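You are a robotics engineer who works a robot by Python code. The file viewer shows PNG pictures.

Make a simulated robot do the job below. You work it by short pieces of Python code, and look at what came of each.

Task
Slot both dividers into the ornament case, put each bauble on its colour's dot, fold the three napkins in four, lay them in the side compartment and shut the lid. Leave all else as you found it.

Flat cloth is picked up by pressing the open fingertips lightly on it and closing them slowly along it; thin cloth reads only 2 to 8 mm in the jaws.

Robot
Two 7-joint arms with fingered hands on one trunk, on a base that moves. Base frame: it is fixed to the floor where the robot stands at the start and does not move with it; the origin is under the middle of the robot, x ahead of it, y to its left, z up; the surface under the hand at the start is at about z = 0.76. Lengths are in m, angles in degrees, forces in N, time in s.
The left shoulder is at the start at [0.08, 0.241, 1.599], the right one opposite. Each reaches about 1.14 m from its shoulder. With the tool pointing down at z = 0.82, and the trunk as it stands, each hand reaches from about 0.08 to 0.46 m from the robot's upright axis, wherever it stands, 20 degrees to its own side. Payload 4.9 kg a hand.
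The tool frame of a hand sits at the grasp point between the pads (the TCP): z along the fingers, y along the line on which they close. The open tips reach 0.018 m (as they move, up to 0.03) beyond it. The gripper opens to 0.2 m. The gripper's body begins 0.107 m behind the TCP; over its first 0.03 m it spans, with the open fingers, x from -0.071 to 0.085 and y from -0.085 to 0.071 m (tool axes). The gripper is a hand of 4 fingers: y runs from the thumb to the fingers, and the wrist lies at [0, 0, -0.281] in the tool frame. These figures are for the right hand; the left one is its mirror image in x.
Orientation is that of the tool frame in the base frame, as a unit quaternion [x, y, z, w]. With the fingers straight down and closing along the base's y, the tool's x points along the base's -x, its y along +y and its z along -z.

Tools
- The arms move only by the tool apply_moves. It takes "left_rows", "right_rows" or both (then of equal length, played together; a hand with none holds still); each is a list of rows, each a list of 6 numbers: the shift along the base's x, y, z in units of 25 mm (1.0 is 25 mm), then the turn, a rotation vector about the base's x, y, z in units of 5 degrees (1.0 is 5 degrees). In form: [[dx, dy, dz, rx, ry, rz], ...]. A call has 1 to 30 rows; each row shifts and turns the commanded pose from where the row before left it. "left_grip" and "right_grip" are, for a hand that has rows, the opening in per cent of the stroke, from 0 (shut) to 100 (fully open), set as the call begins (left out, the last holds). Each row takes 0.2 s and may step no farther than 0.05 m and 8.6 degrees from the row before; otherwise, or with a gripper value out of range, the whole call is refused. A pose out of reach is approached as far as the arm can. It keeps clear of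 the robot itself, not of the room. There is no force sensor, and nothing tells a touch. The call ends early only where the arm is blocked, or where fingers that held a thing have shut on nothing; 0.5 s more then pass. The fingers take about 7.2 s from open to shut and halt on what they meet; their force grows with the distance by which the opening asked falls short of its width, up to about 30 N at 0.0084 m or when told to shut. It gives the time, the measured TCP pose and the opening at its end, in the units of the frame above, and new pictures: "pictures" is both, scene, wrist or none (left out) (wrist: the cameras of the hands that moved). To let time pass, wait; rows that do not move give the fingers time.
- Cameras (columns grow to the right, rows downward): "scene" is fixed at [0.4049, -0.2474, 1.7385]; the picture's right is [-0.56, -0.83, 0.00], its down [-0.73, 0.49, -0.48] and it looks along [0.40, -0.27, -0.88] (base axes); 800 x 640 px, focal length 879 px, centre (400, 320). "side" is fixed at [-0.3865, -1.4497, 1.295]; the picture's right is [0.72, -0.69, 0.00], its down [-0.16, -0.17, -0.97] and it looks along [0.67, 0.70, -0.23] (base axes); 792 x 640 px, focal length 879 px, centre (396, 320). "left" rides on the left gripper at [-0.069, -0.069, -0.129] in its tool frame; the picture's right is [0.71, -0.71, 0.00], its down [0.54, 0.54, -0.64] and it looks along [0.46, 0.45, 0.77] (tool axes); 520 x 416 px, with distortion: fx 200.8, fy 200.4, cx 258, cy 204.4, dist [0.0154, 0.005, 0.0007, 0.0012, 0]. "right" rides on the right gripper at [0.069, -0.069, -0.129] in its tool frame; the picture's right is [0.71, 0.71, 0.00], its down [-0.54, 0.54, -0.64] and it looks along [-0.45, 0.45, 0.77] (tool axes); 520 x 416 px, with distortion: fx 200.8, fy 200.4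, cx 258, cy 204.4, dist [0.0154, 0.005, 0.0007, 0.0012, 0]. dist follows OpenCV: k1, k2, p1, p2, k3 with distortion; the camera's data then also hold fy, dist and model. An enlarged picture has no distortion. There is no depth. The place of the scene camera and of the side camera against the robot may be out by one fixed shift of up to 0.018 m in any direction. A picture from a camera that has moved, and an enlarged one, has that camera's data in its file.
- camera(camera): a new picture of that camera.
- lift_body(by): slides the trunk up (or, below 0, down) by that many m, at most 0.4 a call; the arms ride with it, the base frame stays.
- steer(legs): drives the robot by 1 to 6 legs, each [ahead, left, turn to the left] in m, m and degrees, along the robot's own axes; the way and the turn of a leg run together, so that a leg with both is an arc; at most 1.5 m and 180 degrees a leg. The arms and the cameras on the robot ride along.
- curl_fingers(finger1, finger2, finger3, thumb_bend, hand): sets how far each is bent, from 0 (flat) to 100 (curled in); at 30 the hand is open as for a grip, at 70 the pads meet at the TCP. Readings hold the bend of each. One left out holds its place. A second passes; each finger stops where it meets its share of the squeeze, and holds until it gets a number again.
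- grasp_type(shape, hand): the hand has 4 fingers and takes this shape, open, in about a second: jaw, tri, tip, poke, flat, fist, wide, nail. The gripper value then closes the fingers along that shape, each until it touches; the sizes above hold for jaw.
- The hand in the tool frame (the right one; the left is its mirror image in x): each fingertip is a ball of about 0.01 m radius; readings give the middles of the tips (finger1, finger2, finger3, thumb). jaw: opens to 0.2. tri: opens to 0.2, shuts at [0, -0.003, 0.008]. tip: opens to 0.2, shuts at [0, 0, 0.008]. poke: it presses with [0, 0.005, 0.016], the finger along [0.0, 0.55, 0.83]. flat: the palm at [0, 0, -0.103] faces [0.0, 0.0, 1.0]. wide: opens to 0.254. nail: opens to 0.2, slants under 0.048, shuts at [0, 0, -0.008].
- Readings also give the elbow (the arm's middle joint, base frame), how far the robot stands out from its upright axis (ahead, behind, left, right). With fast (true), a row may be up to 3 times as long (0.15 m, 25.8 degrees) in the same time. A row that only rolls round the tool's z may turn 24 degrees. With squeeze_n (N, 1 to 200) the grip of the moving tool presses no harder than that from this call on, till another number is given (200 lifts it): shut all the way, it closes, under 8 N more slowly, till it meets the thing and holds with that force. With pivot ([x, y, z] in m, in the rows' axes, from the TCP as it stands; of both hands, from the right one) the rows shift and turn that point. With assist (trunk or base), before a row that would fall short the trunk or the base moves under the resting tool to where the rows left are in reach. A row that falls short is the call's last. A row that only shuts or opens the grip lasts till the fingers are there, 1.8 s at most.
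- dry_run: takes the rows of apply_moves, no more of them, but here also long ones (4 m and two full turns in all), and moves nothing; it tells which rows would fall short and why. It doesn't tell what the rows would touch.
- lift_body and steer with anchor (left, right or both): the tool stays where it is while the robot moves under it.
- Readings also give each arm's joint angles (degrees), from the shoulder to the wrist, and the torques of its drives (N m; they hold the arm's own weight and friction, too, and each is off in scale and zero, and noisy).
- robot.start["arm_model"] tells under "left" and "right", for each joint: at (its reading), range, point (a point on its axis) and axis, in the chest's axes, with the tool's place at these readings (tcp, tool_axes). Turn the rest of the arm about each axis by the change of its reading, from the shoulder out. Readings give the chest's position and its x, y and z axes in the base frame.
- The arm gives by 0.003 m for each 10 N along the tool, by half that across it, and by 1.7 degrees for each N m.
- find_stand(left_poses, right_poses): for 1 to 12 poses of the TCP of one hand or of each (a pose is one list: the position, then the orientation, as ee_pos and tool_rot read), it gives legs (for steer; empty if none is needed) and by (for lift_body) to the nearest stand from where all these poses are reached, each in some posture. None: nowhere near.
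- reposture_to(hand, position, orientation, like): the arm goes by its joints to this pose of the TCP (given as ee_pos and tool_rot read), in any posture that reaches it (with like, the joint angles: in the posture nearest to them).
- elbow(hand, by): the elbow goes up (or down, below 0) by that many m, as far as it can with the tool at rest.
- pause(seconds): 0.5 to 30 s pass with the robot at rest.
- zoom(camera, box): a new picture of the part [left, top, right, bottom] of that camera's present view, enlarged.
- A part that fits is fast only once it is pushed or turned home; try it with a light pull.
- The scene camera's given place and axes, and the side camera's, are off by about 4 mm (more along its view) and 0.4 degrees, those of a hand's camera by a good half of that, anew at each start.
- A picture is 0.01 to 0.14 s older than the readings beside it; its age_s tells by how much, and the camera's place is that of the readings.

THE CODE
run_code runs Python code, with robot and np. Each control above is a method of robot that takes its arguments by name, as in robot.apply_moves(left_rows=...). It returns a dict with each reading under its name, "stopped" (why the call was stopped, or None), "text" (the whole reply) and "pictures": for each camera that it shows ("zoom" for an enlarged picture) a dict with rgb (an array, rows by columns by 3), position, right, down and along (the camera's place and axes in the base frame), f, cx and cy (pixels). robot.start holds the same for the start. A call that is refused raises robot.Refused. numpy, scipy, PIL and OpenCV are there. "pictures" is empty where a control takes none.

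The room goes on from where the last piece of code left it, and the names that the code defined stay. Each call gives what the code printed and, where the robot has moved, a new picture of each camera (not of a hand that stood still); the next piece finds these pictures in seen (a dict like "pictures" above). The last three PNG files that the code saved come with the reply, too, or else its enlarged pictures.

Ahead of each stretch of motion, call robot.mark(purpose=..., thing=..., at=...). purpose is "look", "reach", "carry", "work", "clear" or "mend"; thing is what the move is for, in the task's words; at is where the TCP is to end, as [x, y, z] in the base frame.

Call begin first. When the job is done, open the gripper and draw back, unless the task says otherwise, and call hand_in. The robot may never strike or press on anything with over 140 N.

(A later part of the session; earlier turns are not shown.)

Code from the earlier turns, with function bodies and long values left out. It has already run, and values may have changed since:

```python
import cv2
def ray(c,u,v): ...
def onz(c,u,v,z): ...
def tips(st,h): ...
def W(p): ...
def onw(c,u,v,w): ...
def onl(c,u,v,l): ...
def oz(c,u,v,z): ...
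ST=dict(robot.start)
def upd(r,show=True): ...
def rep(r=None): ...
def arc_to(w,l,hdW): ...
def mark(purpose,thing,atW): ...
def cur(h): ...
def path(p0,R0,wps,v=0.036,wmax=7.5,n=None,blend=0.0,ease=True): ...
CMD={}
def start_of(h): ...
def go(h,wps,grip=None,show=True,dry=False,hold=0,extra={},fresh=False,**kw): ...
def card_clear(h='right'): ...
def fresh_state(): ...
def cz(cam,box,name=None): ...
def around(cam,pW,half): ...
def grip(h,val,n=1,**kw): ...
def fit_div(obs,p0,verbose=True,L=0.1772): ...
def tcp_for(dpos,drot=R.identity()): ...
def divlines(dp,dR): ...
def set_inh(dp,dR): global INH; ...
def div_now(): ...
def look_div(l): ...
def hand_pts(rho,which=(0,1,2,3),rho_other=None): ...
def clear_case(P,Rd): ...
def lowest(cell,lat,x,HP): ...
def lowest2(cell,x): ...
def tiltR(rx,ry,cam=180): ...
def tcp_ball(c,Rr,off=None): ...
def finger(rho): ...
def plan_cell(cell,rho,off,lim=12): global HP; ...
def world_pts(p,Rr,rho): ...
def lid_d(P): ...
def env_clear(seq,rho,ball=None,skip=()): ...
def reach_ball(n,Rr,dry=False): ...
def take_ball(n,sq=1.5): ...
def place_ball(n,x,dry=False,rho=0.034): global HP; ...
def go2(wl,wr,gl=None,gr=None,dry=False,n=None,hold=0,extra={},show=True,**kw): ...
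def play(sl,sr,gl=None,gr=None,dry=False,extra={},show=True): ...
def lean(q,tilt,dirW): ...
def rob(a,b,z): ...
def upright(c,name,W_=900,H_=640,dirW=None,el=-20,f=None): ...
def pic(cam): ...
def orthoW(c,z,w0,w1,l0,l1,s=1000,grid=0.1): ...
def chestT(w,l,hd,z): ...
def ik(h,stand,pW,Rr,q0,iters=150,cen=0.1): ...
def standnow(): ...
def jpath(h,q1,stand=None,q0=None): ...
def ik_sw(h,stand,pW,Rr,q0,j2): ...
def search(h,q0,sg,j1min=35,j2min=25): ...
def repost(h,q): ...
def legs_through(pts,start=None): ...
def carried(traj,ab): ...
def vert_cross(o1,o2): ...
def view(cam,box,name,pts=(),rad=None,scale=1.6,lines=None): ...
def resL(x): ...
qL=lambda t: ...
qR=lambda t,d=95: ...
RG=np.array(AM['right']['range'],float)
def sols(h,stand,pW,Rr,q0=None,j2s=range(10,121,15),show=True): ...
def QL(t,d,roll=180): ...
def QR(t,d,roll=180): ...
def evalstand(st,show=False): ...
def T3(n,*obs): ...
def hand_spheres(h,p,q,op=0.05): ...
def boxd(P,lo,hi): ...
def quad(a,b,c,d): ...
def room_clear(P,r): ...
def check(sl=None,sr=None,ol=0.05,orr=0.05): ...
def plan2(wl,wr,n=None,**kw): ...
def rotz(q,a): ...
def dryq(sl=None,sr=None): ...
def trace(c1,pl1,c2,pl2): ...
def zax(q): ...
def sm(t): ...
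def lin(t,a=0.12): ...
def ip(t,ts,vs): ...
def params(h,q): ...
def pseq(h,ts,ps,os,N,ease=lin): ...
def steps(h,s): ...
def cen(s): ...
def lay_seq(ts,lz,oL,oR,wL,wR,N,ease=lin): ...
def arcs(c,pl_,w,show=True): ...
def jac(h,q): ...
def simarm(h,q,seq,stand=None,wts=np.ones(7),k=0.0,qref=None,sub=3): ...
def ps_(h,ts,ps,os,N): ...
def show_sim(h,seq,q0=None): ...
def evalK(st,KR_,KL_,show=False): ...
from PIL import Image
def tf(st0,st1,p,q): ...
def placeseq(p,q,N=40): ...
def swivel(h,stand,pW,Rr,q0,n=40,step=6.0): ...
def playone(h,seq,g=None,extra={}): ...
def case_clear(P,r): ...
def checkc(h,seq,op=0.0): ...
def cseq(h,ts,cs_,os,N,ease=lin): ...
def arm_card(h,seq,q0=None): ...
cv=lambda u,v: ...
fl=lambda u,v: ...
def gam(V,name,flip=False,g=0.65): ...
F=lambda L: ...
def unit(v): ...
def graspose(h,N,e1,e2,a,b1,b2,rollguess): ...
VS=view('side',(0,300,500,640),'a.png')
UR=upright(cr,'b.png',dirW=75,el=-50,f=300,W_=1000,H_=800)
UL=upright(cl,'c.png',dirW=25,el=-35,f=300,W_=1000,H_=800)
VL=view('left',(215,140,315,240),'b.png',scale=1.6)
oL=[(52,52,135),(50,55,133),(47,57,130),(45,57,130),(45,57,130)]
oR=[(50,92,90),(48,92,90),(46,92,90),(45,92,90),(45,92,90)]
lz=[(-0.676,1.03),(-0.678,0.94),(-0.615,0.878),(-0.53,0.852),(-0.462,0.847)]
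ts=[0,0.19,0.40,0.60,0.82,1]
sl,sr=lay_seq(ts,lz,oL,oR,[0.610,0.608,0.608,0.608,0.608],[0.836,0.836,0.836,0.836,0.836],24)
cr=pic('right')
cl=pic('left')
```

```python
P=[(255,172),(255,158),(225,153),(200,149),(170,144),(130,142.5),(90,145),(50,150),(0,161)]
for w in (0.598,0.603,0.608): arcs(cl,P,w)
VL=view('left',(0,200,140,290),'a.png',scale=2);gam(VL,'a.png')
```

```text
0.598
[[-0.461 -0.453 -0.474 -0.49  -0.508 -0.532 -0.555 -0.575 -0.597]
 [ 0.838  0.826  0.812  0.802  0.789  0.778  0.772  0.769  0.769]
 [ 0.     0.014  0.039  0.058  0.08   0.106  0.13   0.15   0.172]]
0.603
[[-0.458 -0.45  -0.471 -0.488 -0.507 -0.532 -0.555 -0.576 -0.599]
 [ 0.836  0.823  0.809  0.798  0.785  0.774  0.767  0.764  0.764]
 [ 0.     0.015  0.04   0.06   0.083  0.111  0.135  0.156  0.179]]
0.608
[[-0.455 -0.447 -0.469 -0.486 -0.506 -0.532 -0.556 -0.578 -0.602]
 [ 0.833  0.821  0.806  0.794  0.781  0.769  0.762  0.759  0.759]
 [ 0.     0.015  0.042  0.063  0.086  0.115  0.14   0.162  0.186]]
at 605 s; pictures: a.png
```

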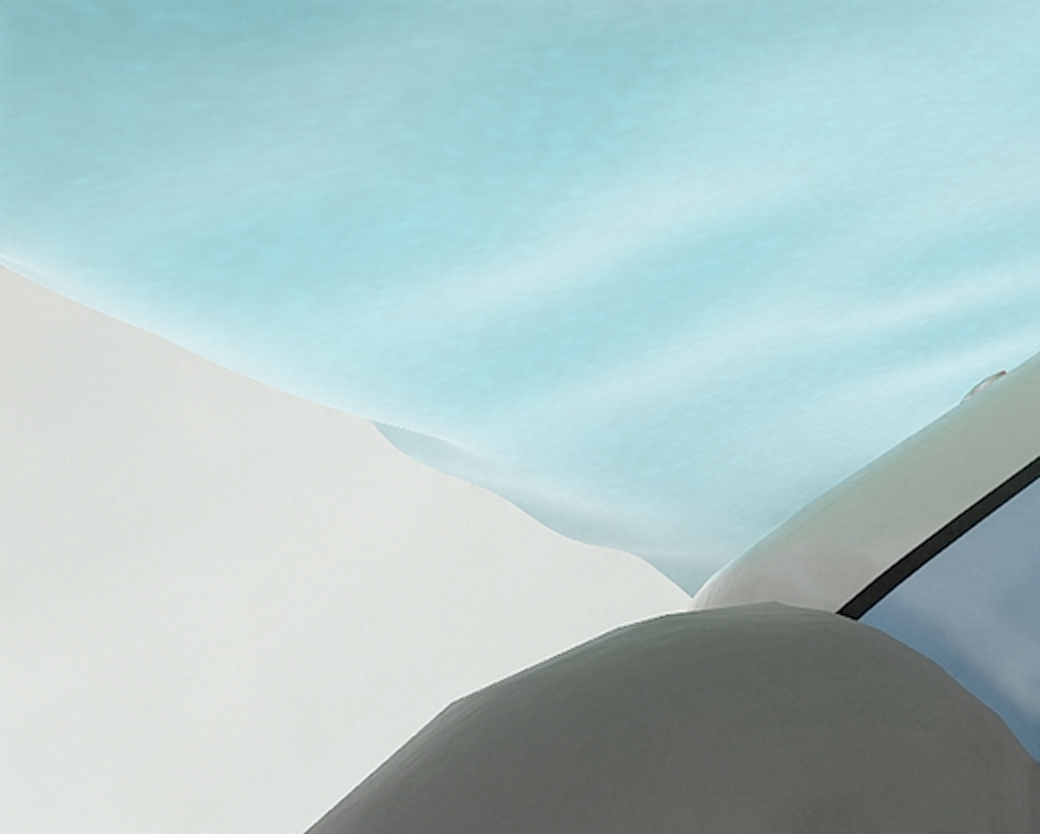

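```python
lz=[(-0.47,0.827),(-0.512,0.83),(-0.573,0.83),(-0.62,0.808),(-0.644,0.787)]
ts=[0,0.13,0.33,0.58,0.82,1]
oL=[(45,57,130)]*5;oR=[(45,92,90)]*5
sl,sr=lay_seq(ts,lz,oL,oR,[0.612,0.619,0.625,0.627,0.627],[0.840,0.847,0.853,0.855,0.855],16)
print(steps('left',sl),steps('right',sr));check(sl,sr,0.0,0.0);show_sim('left',sl);show_sim('right',sr)
mark('work','blue napkin',(0.855,-0.65,0.793))
r=play(sl,sr)
cr=pic('right');Image.fromarray(cv2.resize(cr['rgb'],None,fx=2,fy=2,interpolation=cv2.INTER_CUBIC)).save('a.png')
cl=pic('left');Image.fromarray(cv2.resize(cl['rgb'],None,fx=2,fy=2,interpolation=cv2.INTER_CUBIC)).save('b.png')
Image.fromarray(np.hstack([orthoW(cr,0.765,0.55,0.95,-0.74,-0.46,s=2000,grid=0.05),orthoW(cl,0.765,0.55,0.95,-0.74,-0.46,s=2000,grid=0.05)])).save('c.png')
```

```text
(np.float64(0.018), np.float64(0.0)) (np.float64(0.018), np.float64(0.0))
clear: {'Ltable': (0.01, 15), 'Rtable': (0.012, 15)}
left end [  -2.   66. -122.   95.   24.  -93.   37.] elbow [ 0.35 -0.49  1.19] min margin [ 90.  47.  20.  43. 138.  22. 135.] J2 range 66.0 77.0
right end [ 25.  13.  -7.  86.  43. -80. -21.] elbow [ 0.49 -1.03  0.97] min margin [ 82.  79. 135.  60. 121.  35. 151.] J2 range 13.0 25.0
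ok t 609.1 chest 1.3917
  left tcp [ 0.6233 -0.6478  0.7925] err mm [-0.6  1.  -0.2] rot 0.4 grip 0.0 elbow [ 0.345 -0.494  1.192] q [-2.0, 66.3, -122.1, 96.3, 24.2, -93.6, 37.5]
  right tcp [ 0.8553 -0.6489  0.7929] err mm [0.2 0.8 0.2] rot 0.4 grip 0.0 elbow [ 0.488 -1.032  0.965] q [24.6, 12.7, -6.7, 87.1, 42.8, -80.3, -21.0]
at 609 s; pictures: scene, right, left, side, a.png, b.png, c.png
```

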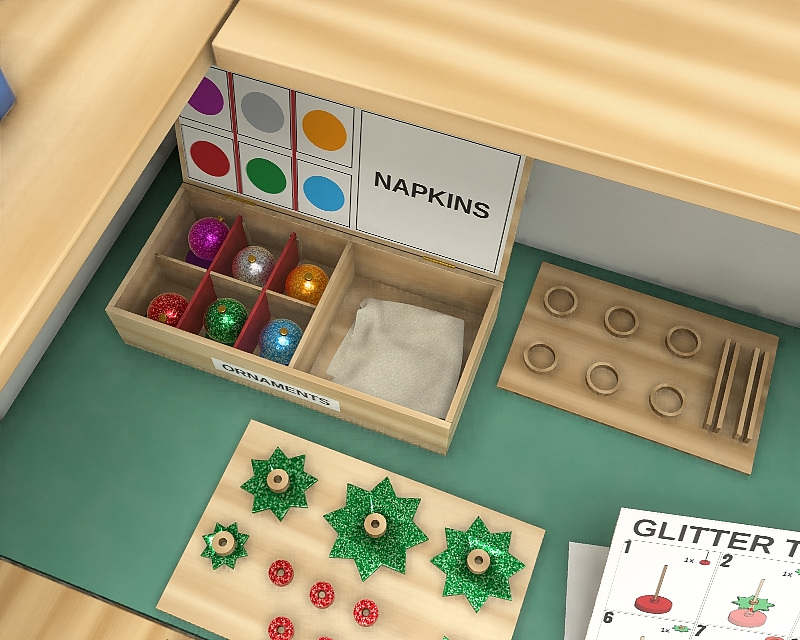

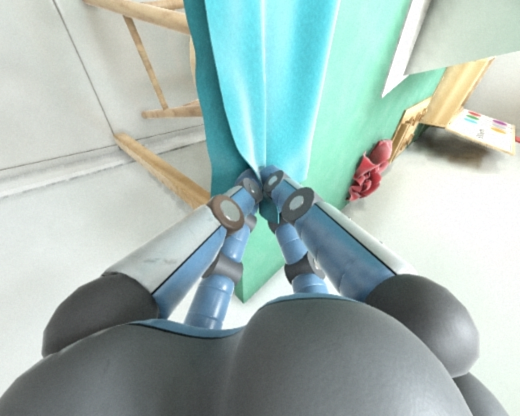

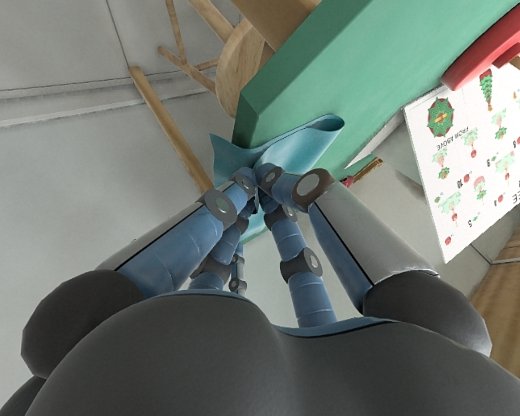

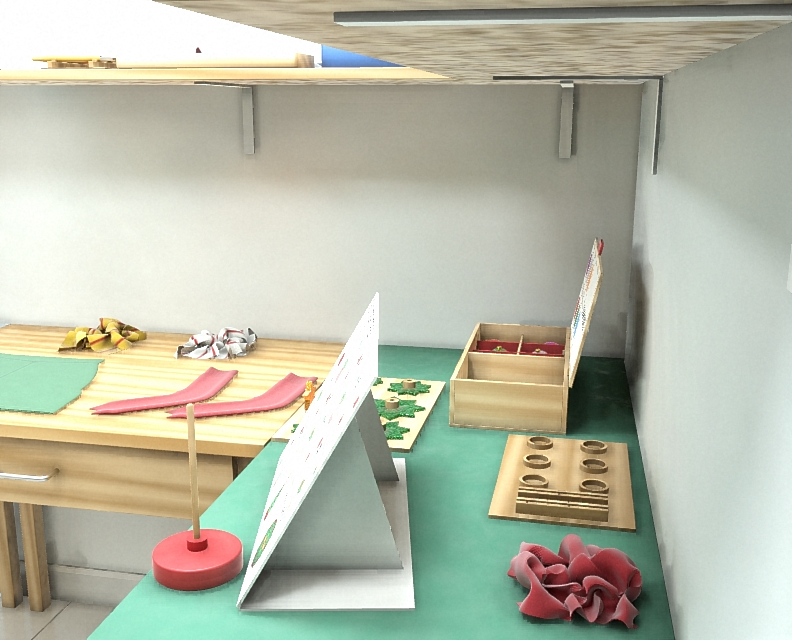

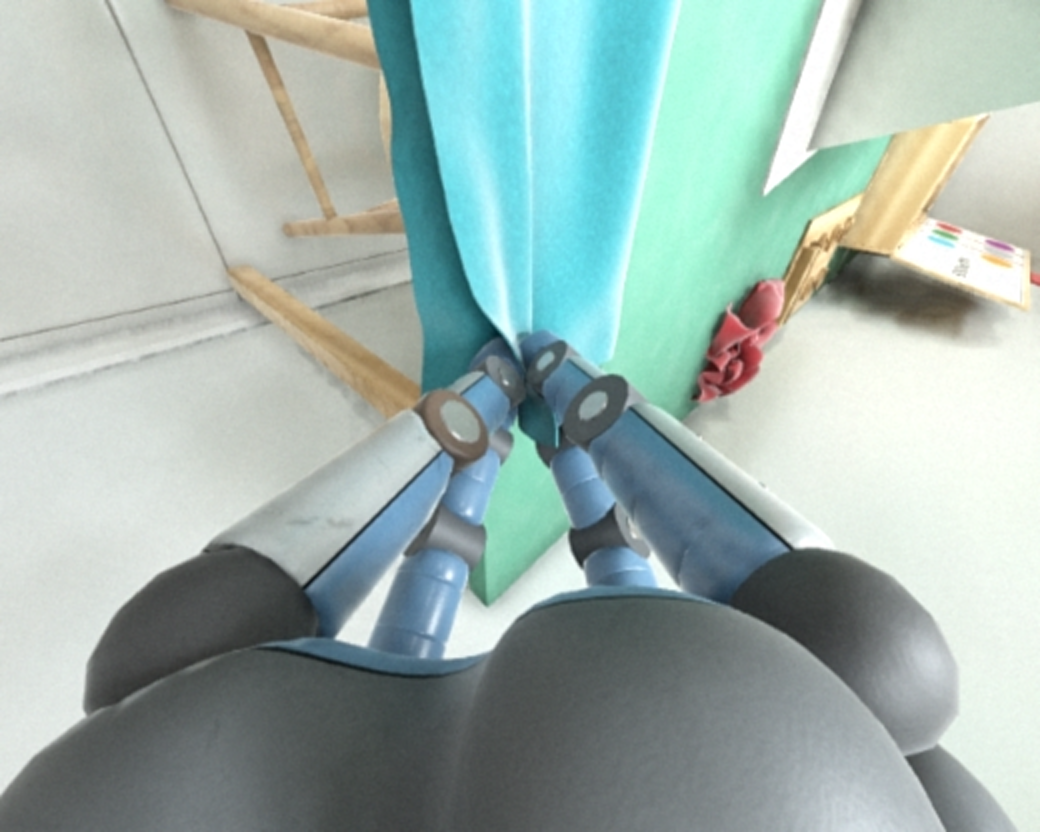

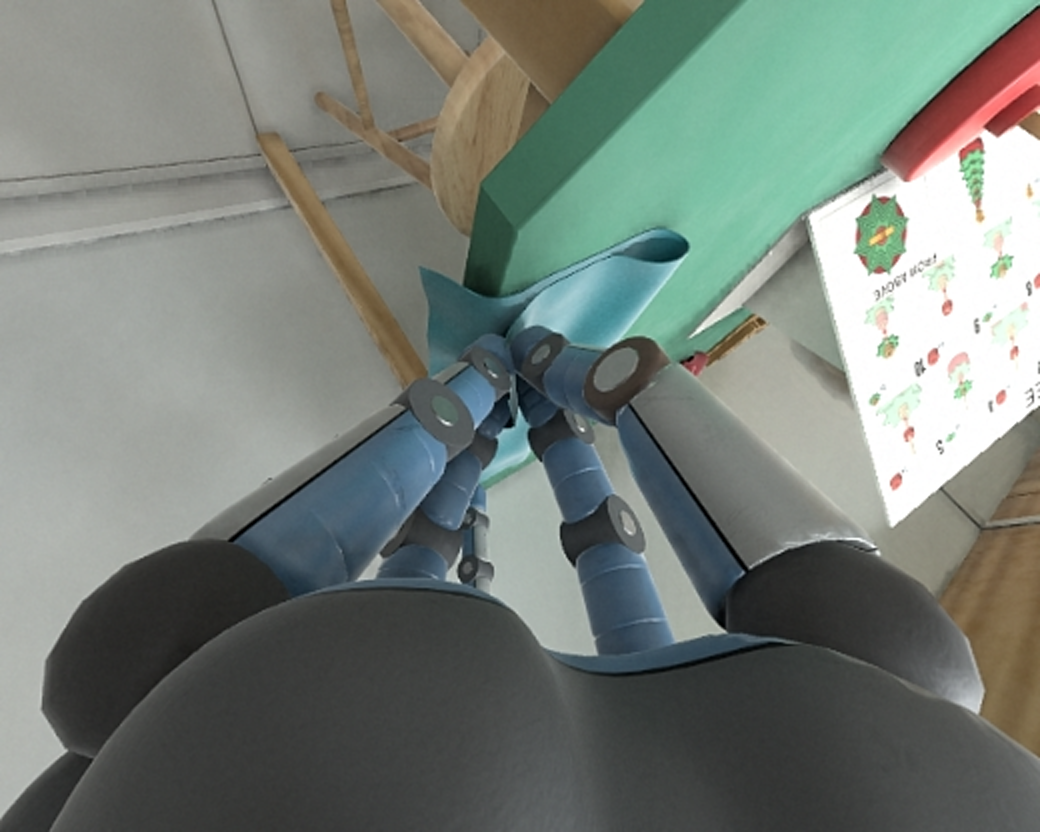

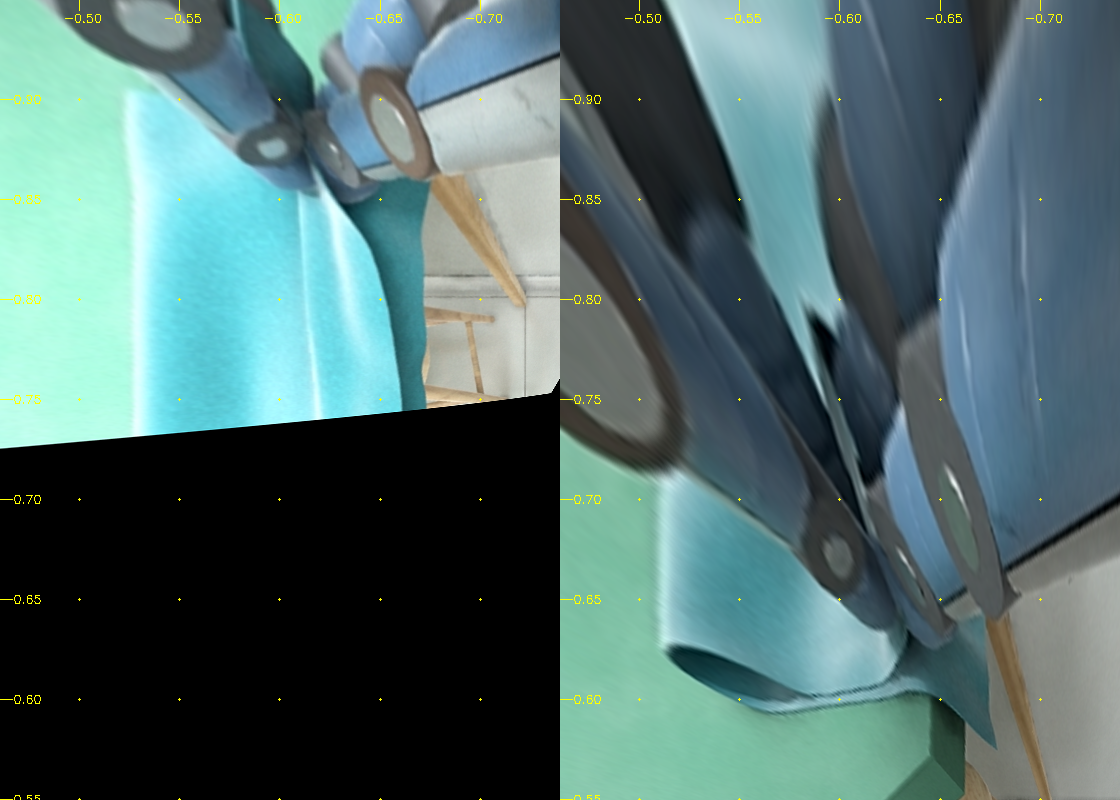

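```python
sl=cseq('left',[0,0.14,0.3,0.6,1],[(0.627,-0.645,0.787),(0.612,-0.672,0.812),(0.62,-0.66,0.875),(0.70,-0.575,0.885)],[(45,57,130),(45,57,130),(32,40,140),(8,0,180)],26)
sr=cseq('right',[0,0.14,0.3,0.45,1],[(0.855,-0.645,0.787),(0.855,-0.678,0.808),(0.857,-0.715,0.81),(0.859,-0.71,0.755)],[(45,92,90),(47,92,90),(58,90,60),(90,86,-90)],32)
sl=sl+[sl[-1]]*6
print(steps('left',sl),steps('right',sr));check(sl,sr,0.03,0.05);ql_=show_sim('left',sl);qr_=show_sim('right',sr)
S2=(0.146,-0.963,27,1.392)
def simbase(h,q,pose,st0,st1,N=10):
    for s in np.linspace(0,1,N+1)[1:]:
        q=simarm(h,q,[pose],stand=tuple(np.array(st0)*(1-s)+np.array(st1)*s))[0][-1]
    return q
ql2=simbase('left',ql_,sl[-1],standnow(),S2);qr2=simbase('right',qr_,sr[-1],standnow(),S2);print(ql2.round(0),qr2.round(0))
WZ=[(0.859,0.7825),(0.849,0.812),(0.815,0.84),(0.758,0.852),(0.70,0.842),(0.654,0.815),(0.631,0.794)];tt=np.linspace(0,1,7)
chL=path(*sl[-1],[((0.859,-0.553,0.83),QL(0.001,0,180)),((0.859,-0.553,0.7825),None)],n=10)+pseq('left',tt,[(w,-0.553,z) for w,z in WZ],[(0.001+10*t,0,180) for t in tt],24)
chR=path(*sr[-1],[((0.859,-0.666,0.787),None)],n=10)+pseq('right',tt,[(w,-0.666,z) for w,z in WZ],[(90-25*t,86,-90+165*t) for t in tt],24)
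for h,q,ch in(('left',ql2,chL),('right',qr2,chR)):
    Qs,e=simarm(h,q,ch,stand=S2);m=np.minimum(Qs-RG[:,0],RG[:,1]-Qs);print(h,Qs[9].round(0),Qs[-1].round(0),e.round(2),m.min(0).round(0))
check(chL,chR,0.0,0.0)
```

```text
(np.float64(0.018), np.float64(3.3)) (np.float64(0.012), np.float64(11.1))
clear: {'Ltable': (0.008, 2), 'Rtable': (0.01, 0)}
left end [  12.   77. -104.   85.   73.  -69.  -12.] elbow [ 0.3  -0.4   1.28] min margin [ 91.  47.  25.  35.  91.  17. 133.] J2 range 66.0 77.0
right end [ 29.  11.   8.  54.  94. -79. 110.] elbow [ 0.48 -1.05  0.96] min margin [ 77.  72. 139.  52.  70.  31.  62.] J2 range 6.0 13.0
[  36.   79. -109.  101.   69.  -69.   -1.] [ 11.  19.  -0.  43. 100. -73. 106.]
left [   6.   69. -101.   41.   84.  -67.  -34.] [  44.   72. -119.  104.   57.  -61.    1.] [ 0.28 -0.33  1.24] [ 63.  46.  28.  39.  80.  45. 138.]
right [  7.  19.  -1.  49. 101. -67. 110.] [ -1. -12.  -8. 103.  57. -55. -10.] [ 0.28 -1.16  0.95] [ 96.  54. 139.  41.  63.  43.  62.]
clear: {'Ltable': (0.003, 9), 'Rtable': (0.012, 10), 'LR': (0.057, 9)}
at 609 s; pictures: none, as the robot has not moved
```

```python
sl=cseq('left',[0,0.12,0.26,0.55,1],[(0.627,-0.645,0.787),(0.612,-0.672,0.812),(0.62,-0.66,0.875),(0.70,-0.575,0.885)],[(45,57,130),(45,57,130),(32,40,140),(8,0,180)],30)
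sr=cseq('right',[0,0.1,0.215,0.33,1],[(0.855,-0.645,0.787),(0.855,-0.678,0.808),(0.857,-0.715,0.81),(0.859,-0.712,0.755)],[(45,92,90),(47,92,90),(56,90,62),(90,86,-90)],36)
sl=sl+[sl[-1]]*6
print(steps('left',sl),steps('right',sr));check(sl,sr,0.03,0.05)
mark('clear','blue napkin',(0.855,-0.70,0.812))
r=play(sl[:10],sr[:10],gl=13,gr=13)
cr=pic('right');Image.fromarray(cv2.resize(cr['rgb'],None,fx=2,fy=2,interpolation=cv2.INTER_CUBIC)).save('a.png')
mark('reach','blue napkin',(0.859,-0.654,0.7455))
r=play(sl[10:],sr[10:],gl=28,gr=40)
cr=pic('right');Image.fromarray(cv2.resize(cr['rgb'],None,fx=2,fy=2,interpolation=cv2.INTER_CUBIC)).save('b.png')
cl=pic('left');Image.fromarray(orthoW(cl,0.765,0.55,0.95,-0.74,-0.46,s=2400,grid=0.05)).save('c.png')
```

```text
(np.float64(0.014), np.float64(2.9)) (np.float64(0.014), np.float64(10.9))
clear: {'Ltable': (0.008, 2), 'Rtable': (0.01, 0)}
ok t 613.0 chest 1.3923
  left tcp [ 0.6084 -0.6755  0.8291] err mm [-0.8  0.6 -0.1] rot 0.5 grip 0.026 elbow [ 0.35  -0.492  1.203] q [-2.3, 67.6, -120.2, 102.6, 25.7, -98.6, 38.4]
  right tcp [ 0.8551 -0.6956  0.8148] err mm [-0.4  0.6  0.6] rot 0.3 grip 0.0262 elbow [ 0.469 -1.048  0.959] q [28.0, 9.7, -3.7, 92.1, 46.6, -84.5, -20.7]
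Traceback (most recent call last):
  File "code243", line 9, in <module>
    r=play(sl[10:],sr[10:],gl=28,gr=40)
  File "code50", line 15, in play
    r=upd(robot.apply_moves(**a),False)
          ~~~~~~~~~~~~~~~~~^^^^^
Refused: row 1 steps farther than a row can; nothing moved
at 613 s; pictures: scene, right, left, side, a.png
```

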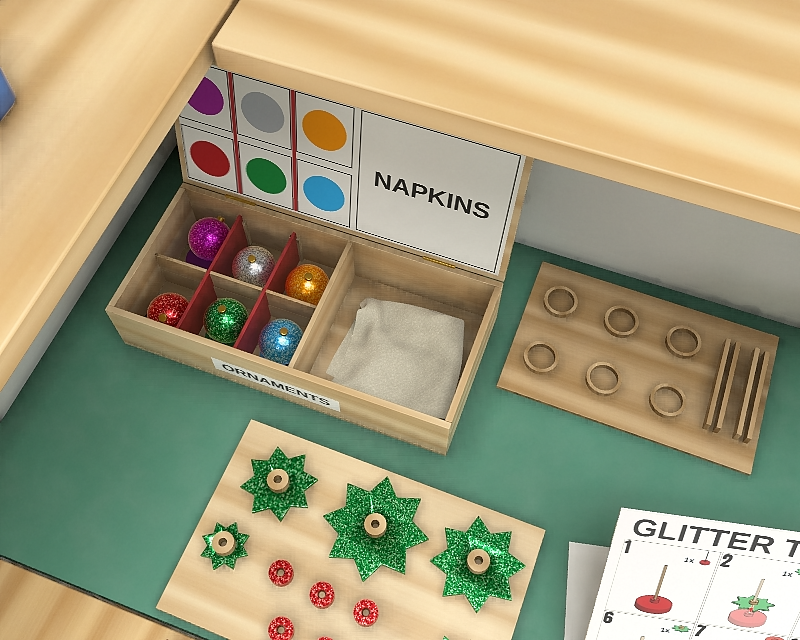

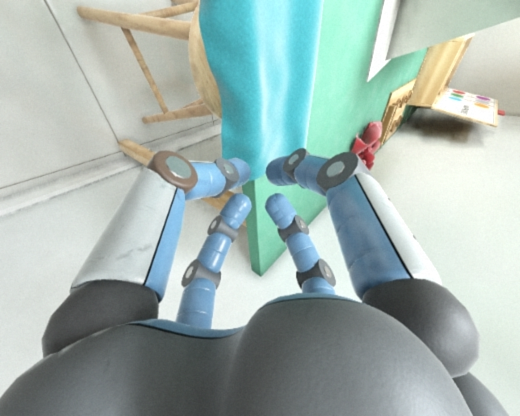

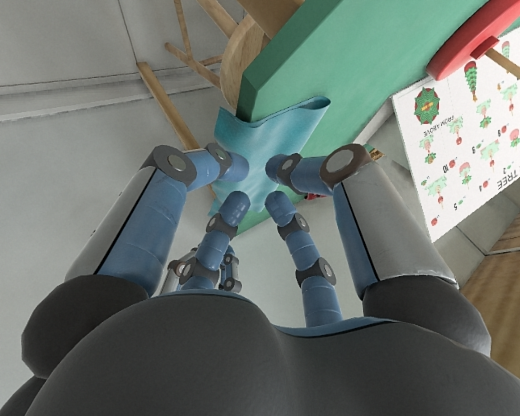

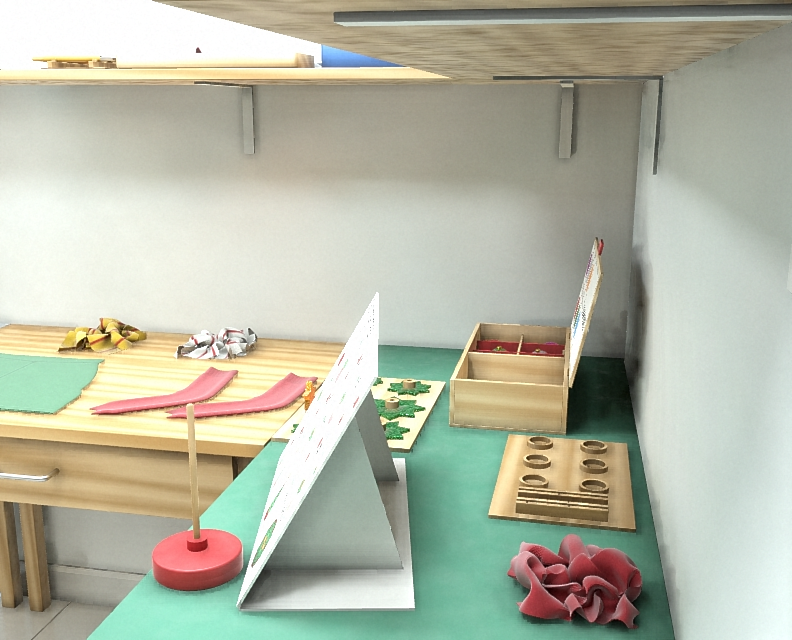

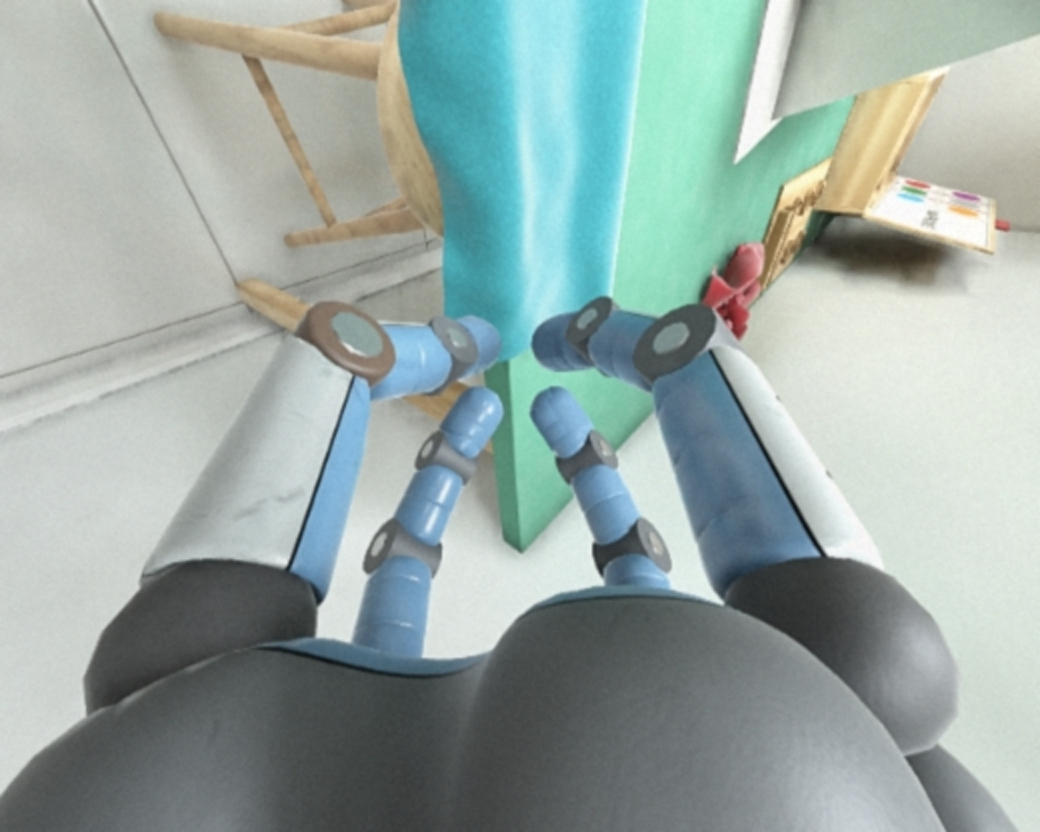

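```python
sl=cseq('left',[0,0.35,0.8,1],[(0.62,-0.655,0.875),(0.70,-0.575,0.885),(0.70,-0.575,0.885)],[(32,40,140),(8,0,180),(8,0,180)],26)
sr=cseq('right',[0,0.2,1],[(0.857,-0.72,0.808),(0.859,-0.712,0.755)],[(58,90,46),(90,86,-90)],26)
print(steps('left',sl),steps('right',sr));check(sl,sr,0.05,0.07)
assert steps('right',sr)[1]<8.5
r=play(sl,sr,gl=28,gr=40)
cr=pic('right');Image.fromarray(cv2.resize(cr['rgb'],None,fx=2,fy=2,interpolation=cv2.INTER_CUBIC)).save('b.png')
cl=pic('left');Image.fromarray(orthoW(cl,0.765,0.55,0.95,-0.74,-0.46,s=2400,grid=0.05)).save('c.png')
```

```text
(np.float64(0.016), np.float64(3.7)) (np.float64(0.008), np.float64(9.3))
clear: {'Ltable': (0.053, 0), 'Rtable': (0.058, 24)}
Traceback (most recent call last):
  File "code244", line 4, in <module>
    assert steps('right',sr)[1]<8.5
           ^^^^^^^^^^^^^^^^^^^^^^^^
AssertionError
at 613 s; pictures: none, as the robot has not moved
```

```python
sl=cseq('left',[0,0.35,0.8,1],[(0.62,-0.655,0.875),(0.70,-0.575,0.885),(0.70,-0.575,0.885)],[(32,40,140),(8,0,180),(8,0,180)],26)
sr=cseq('right',[0,0.2,1],[(0.857,-0.72,0.808),(0.859,-0.712,0.755)],[(57,90,52),(90,86,-90)],26)
print(steps('left',sl),steps('right',sr))
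assert steps('right',sr)[1]<8.55
r=play(sl,sr,gl=28,gr=40)
cr=pic('right');Image.fromarray(cv2.resize(cr['rgb'],None,fx=2,fy=2,interpolation=cv2.INTER_CUBIC)).save('b.png')
cl=pic('left');Image.fromarray(orthoW(cl,0.765,0.55,0.95,-0.74,-0.46,s=2400,grid=0.05)).save('c.png')
```

```text
(np.float64(0.016), np.float64(3.7)) (np.float64(0.008), np.float64(8.1))
ok t 618.7 chest 1.3931
  left tcp [ 0.6981 -0.5749  0.8925] err mm [-0.7  0.1 -0.4] rot 0.5 grip 0.056 elbow [ 0.298 -0.396  1.286] q [12.3, 77.5, -104.2, 86.1, 73.0, -68.4, -11.0]
  right tcp [ 0.8584 -0.7188  0.7552] err mm [-0.   1.2  0.2] rot 0.1 grip 0.0813 elbow [ 0.477 -1.053  0.961] q [26.9, 10.5, 9.9, 56.2, 93.0, -78.7, 110.8]
at 619 s; pictures: scene, right, left, side, b.png, c.png
```

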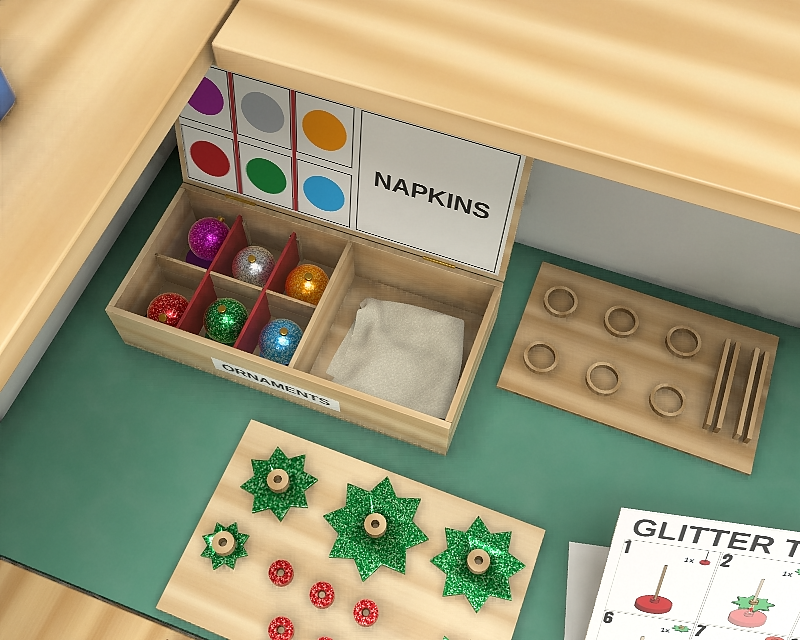

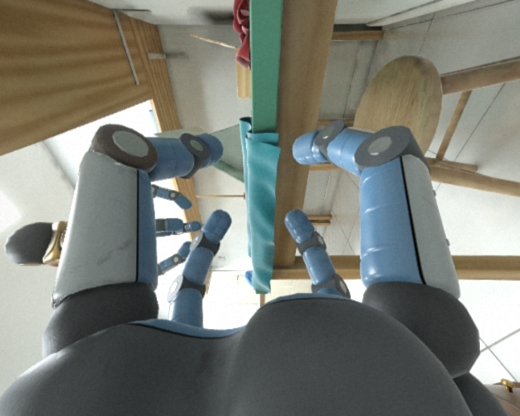

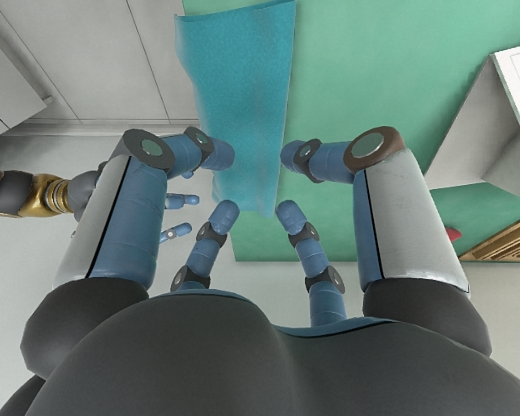

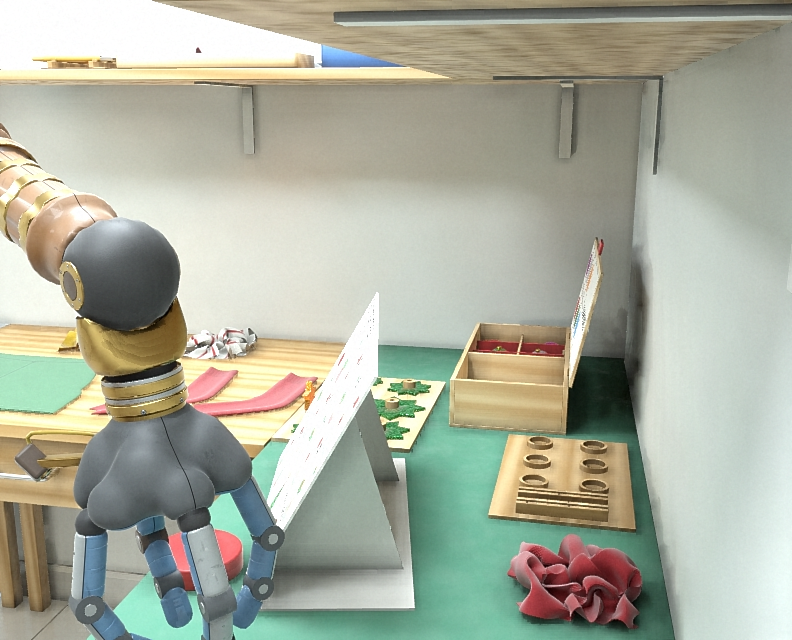

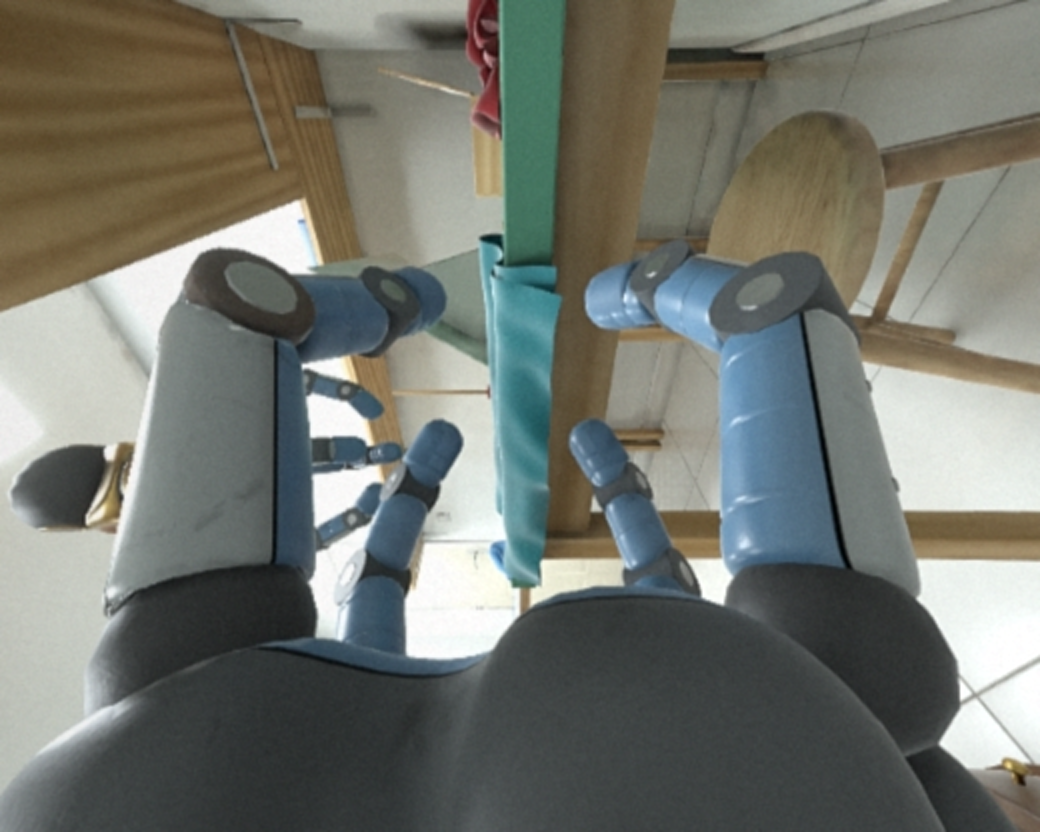

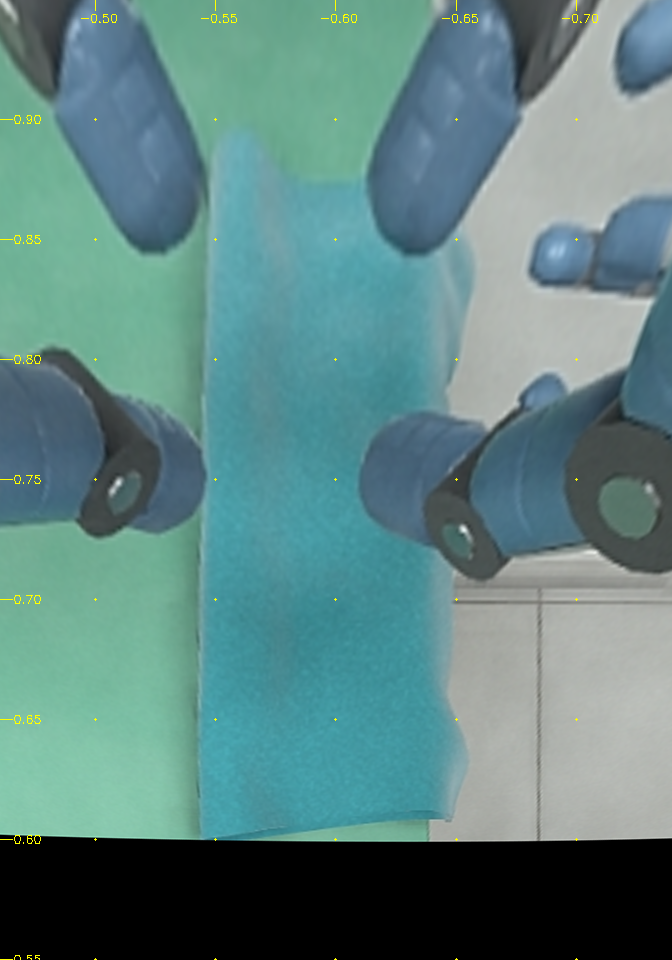

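```python
legs,traj=legs_through([(0.142,-0.963,28)]);print(legs)
r=upd(robot.steer(legs=legs,anchor='both'),False);CMD.clear();rep(r)
sl=path(*start_of('left'),[((0.85,-0.563,0.83),QL(0.001,0,180))],n=8);check(sl,None,0.056,0.08);show_sim('left',sl)
r=playone('left',sl)
VL=view('left',(120,20,400,244),'a.png',scale=2);gam(VL,'a.png')
VR=view('right',(200,100,320,196),'b.png',scale=2);gam(VR,'b.png')
cl=pic('left');Image.fromarray(orthoW(cl,0.765,0.70,0.95,-0.72,-0.50,s=3500,grid=0.025)).save('c.png')
```

```text
[[0.006441001076774769, -0.005217347553115971, -15.93732866225195]]
t 621.5 base W [ 0.138 -0.965] hd 27.9 chest z 1.3918
left tcp [ 0.6978 -0.5746  0.8928] grip 0.056 elbow [ 0.334 -0.344  1.298] q [34.7, 79.5, -108.8, 100.9, 69.4, -68.2, -1.4]
right tcp [ 0.8586 -0.7191  0.7555] grip 0.0813 elbow [ 0.495 -1.091  0.979] q [11.0, 17.9, 2.8, 45.7, 97.9, -73.0, 107.2]
clear: {'Ltable': (0.051, 7), 'Rtable': (0.057, 0)}
left end [   8.   73. -102.   48.   85.  -70.  -30.] elbow [ 0.47 -0.5   1.25] min margin [ 74.  45.  39.  46.  79.  45. 142.] J2 range 73.0 79.0
ok t 624.3 left tcp [ 0.8508 -0.5634  0.83  ] err mm [ 0.8 -0.4  0. ] grip 0.056 elbow [ 0.462 -0.49   1.253] q [9.1, 73.0, -100.9, 51.6, 82.5, -71.0, -27.9] chest 1.3913
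at 624 s; pictures: scene, left, side, a.png, b.png, c.png
```

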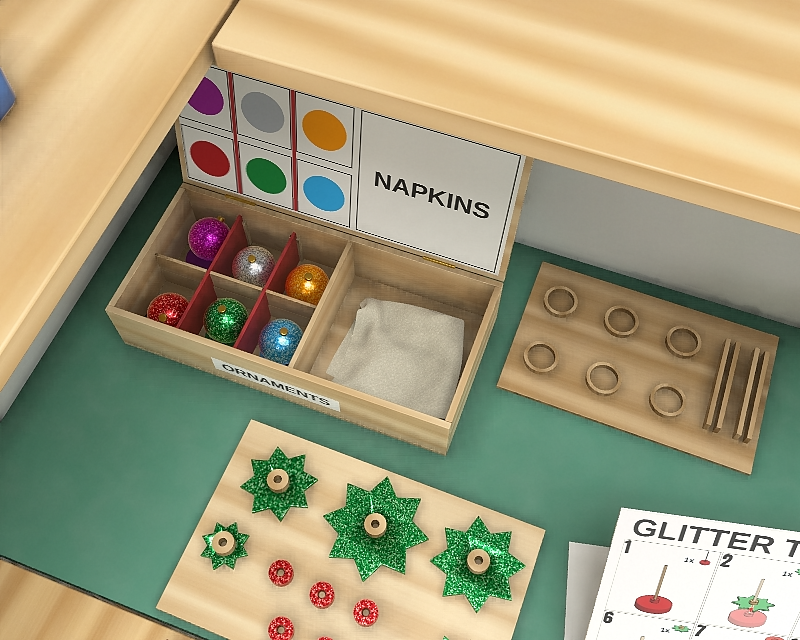

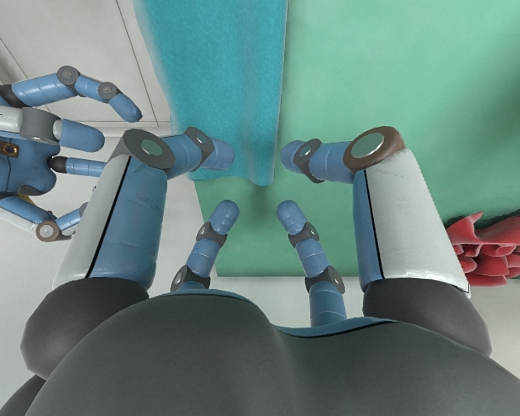

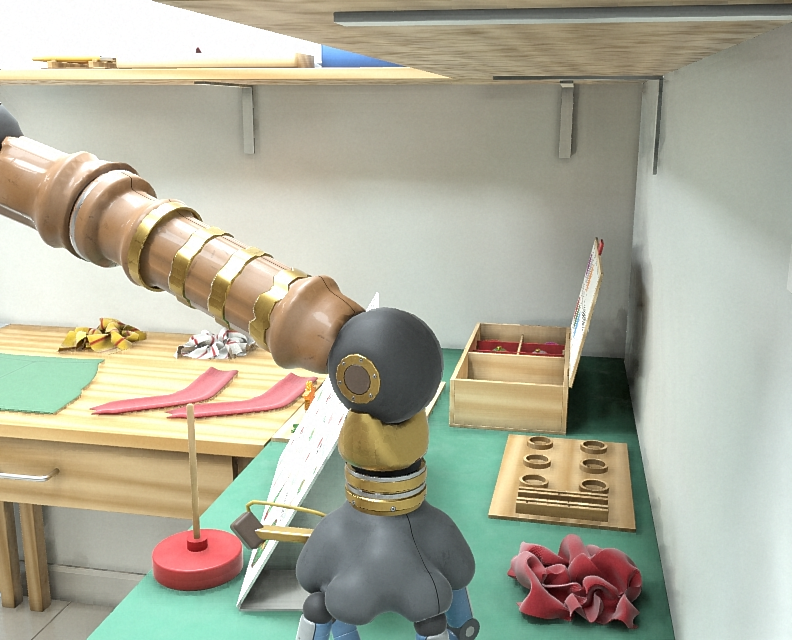

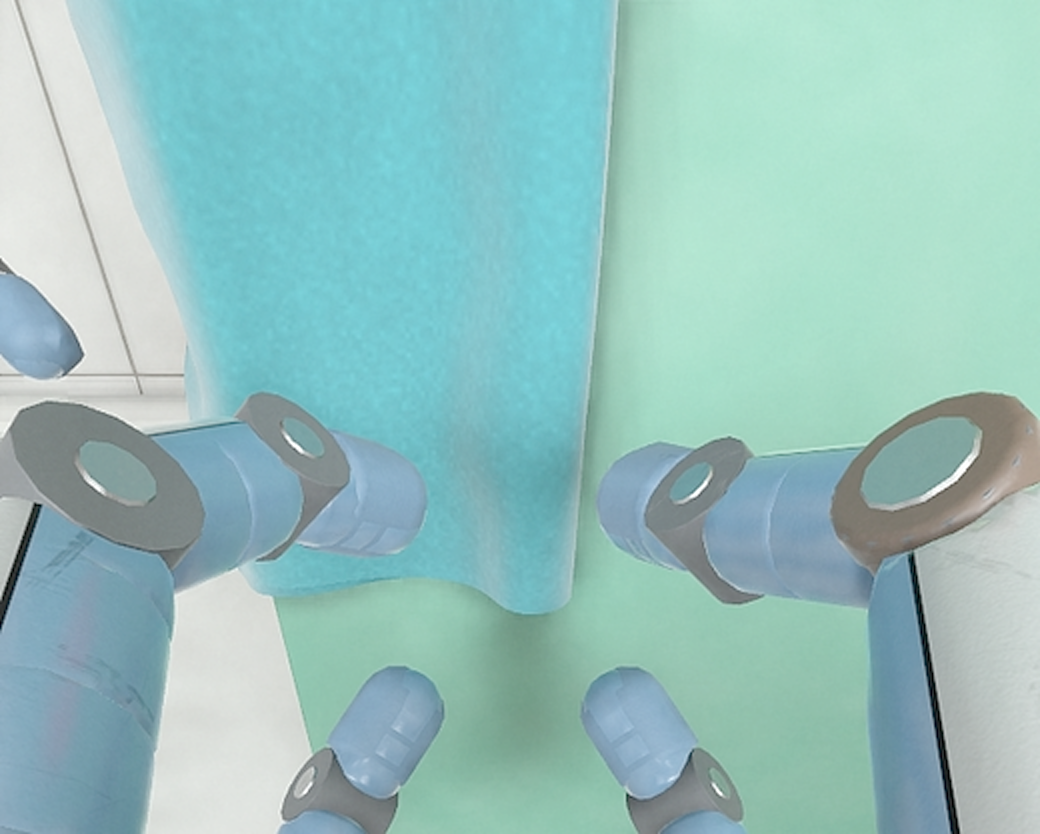

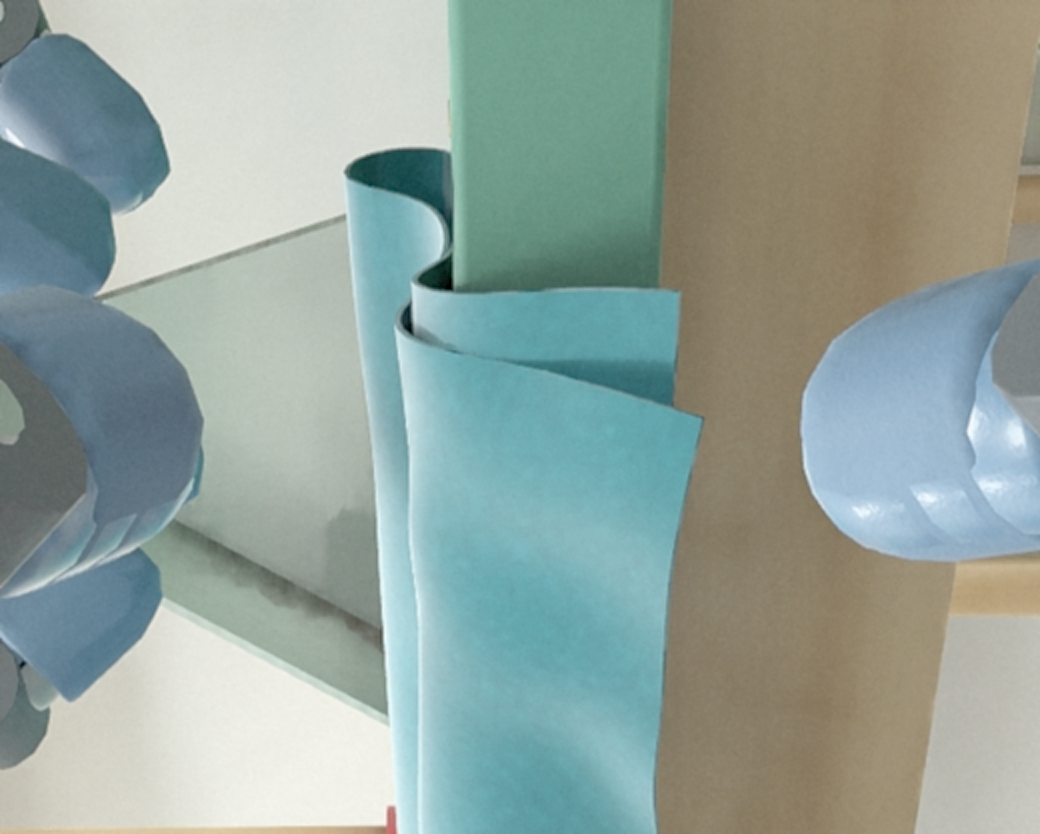

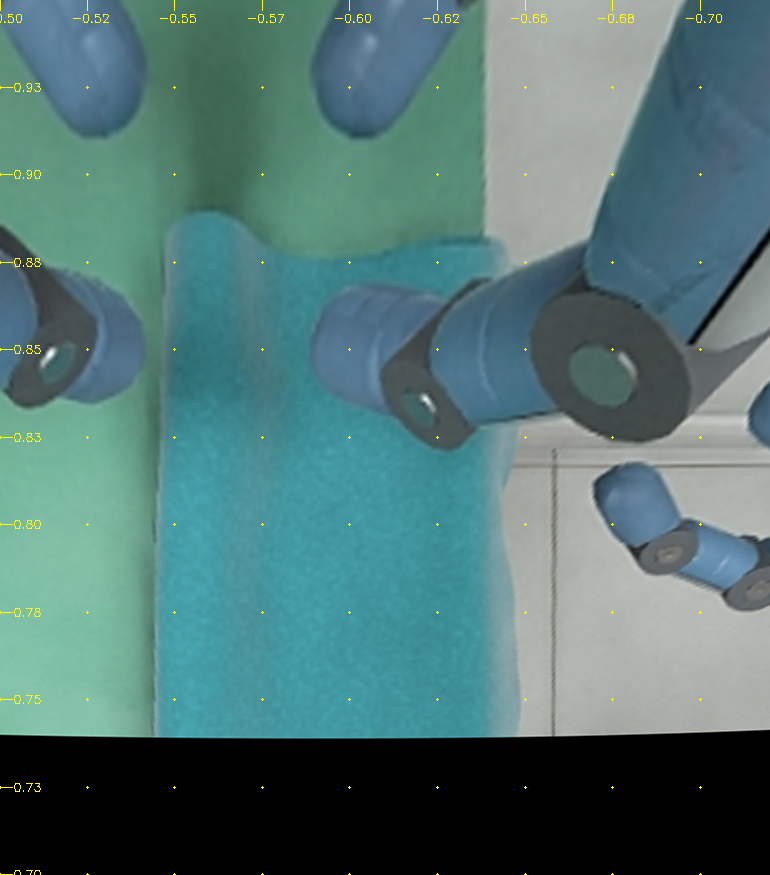

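```python
for w in (0.872,0.877,0.882):
    print(w,[onw(VR,u,v,w)[1:].round(4).tolist() for u,v in [(346,175),(450,150),(450,245),(413,285),(455,292),(680,292),(397,330),(460,352),(702,417)]])
print(T3('loop top',(VR,346,175),(VL,530,612)))
print([onl(VR,u,v,-0.655)[[0,2]].round(4).tolist() for u,v in [(680,292),(702,417),(670,600),(655,800)]])
print(tips(ST,'right') and [W(t).round(4).tolist() for t in tips(ST,'right')])
```

```text
0.872 [[-0.5222, 0.7828], [-0.5032, 0.7644], [-0.5686, 0.763], [-0.5901, 0.7681], [-0.5937, 0.7617], [-0.5945, 0.7286], [-0.6113, 0.7695], [-0.6209, 0.7605], [-0.6461, 0.7303]]
0.877 [[-0.544, 0.781], [-0.5262, 0.7638], [-0.5873, 0.7625], [-0.6074, 0.7672], [-0.6108, 0.7613], [-0.6115, 0.7304], [-0.6273, 0.7685], [-0.6362, 0.7602], [-0.6598, 0.732]]
0.882 [[-0.5658, 0.7792], [-0.5492, 0.7632], [-0.6061, 0.762], [-0.6248, 0.7664], [-0.6279, 0.7609], [-0.6286, 0.7321], [-0.6432, 0.7676], [-0.6516, 0.7598], [-0.6735, 0.7336]]
loop top [ 0.8799 -0.5595  0.7793] [0.7 0.7] d from L 0.059 R 0.163
[ 0.8799 -0.5595  0.7793]
[[0.8897, 0.7348], [0.8753, 0.7314], [0.8517, 0.734], [0.822, 0.7345]]
Traceback (most recent call last):
  File "code247", line 5, in <module>
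    print(tips(ST,'right') and [W(t).round(4).tolist() for t in tips(ST,'right')])
          ^^^^^^^^^^^^^^^^^^^^^^^^^^^^^^^^^^^^^^^^^^^^^^^^^^^^^^^^^^^^^^^^^^^^^^^
ValueError: The truth value of an array with more than one element is ambiguous. Use a.any() or a.all()
at 624 s; pictures: none, as the robot has not moved
```

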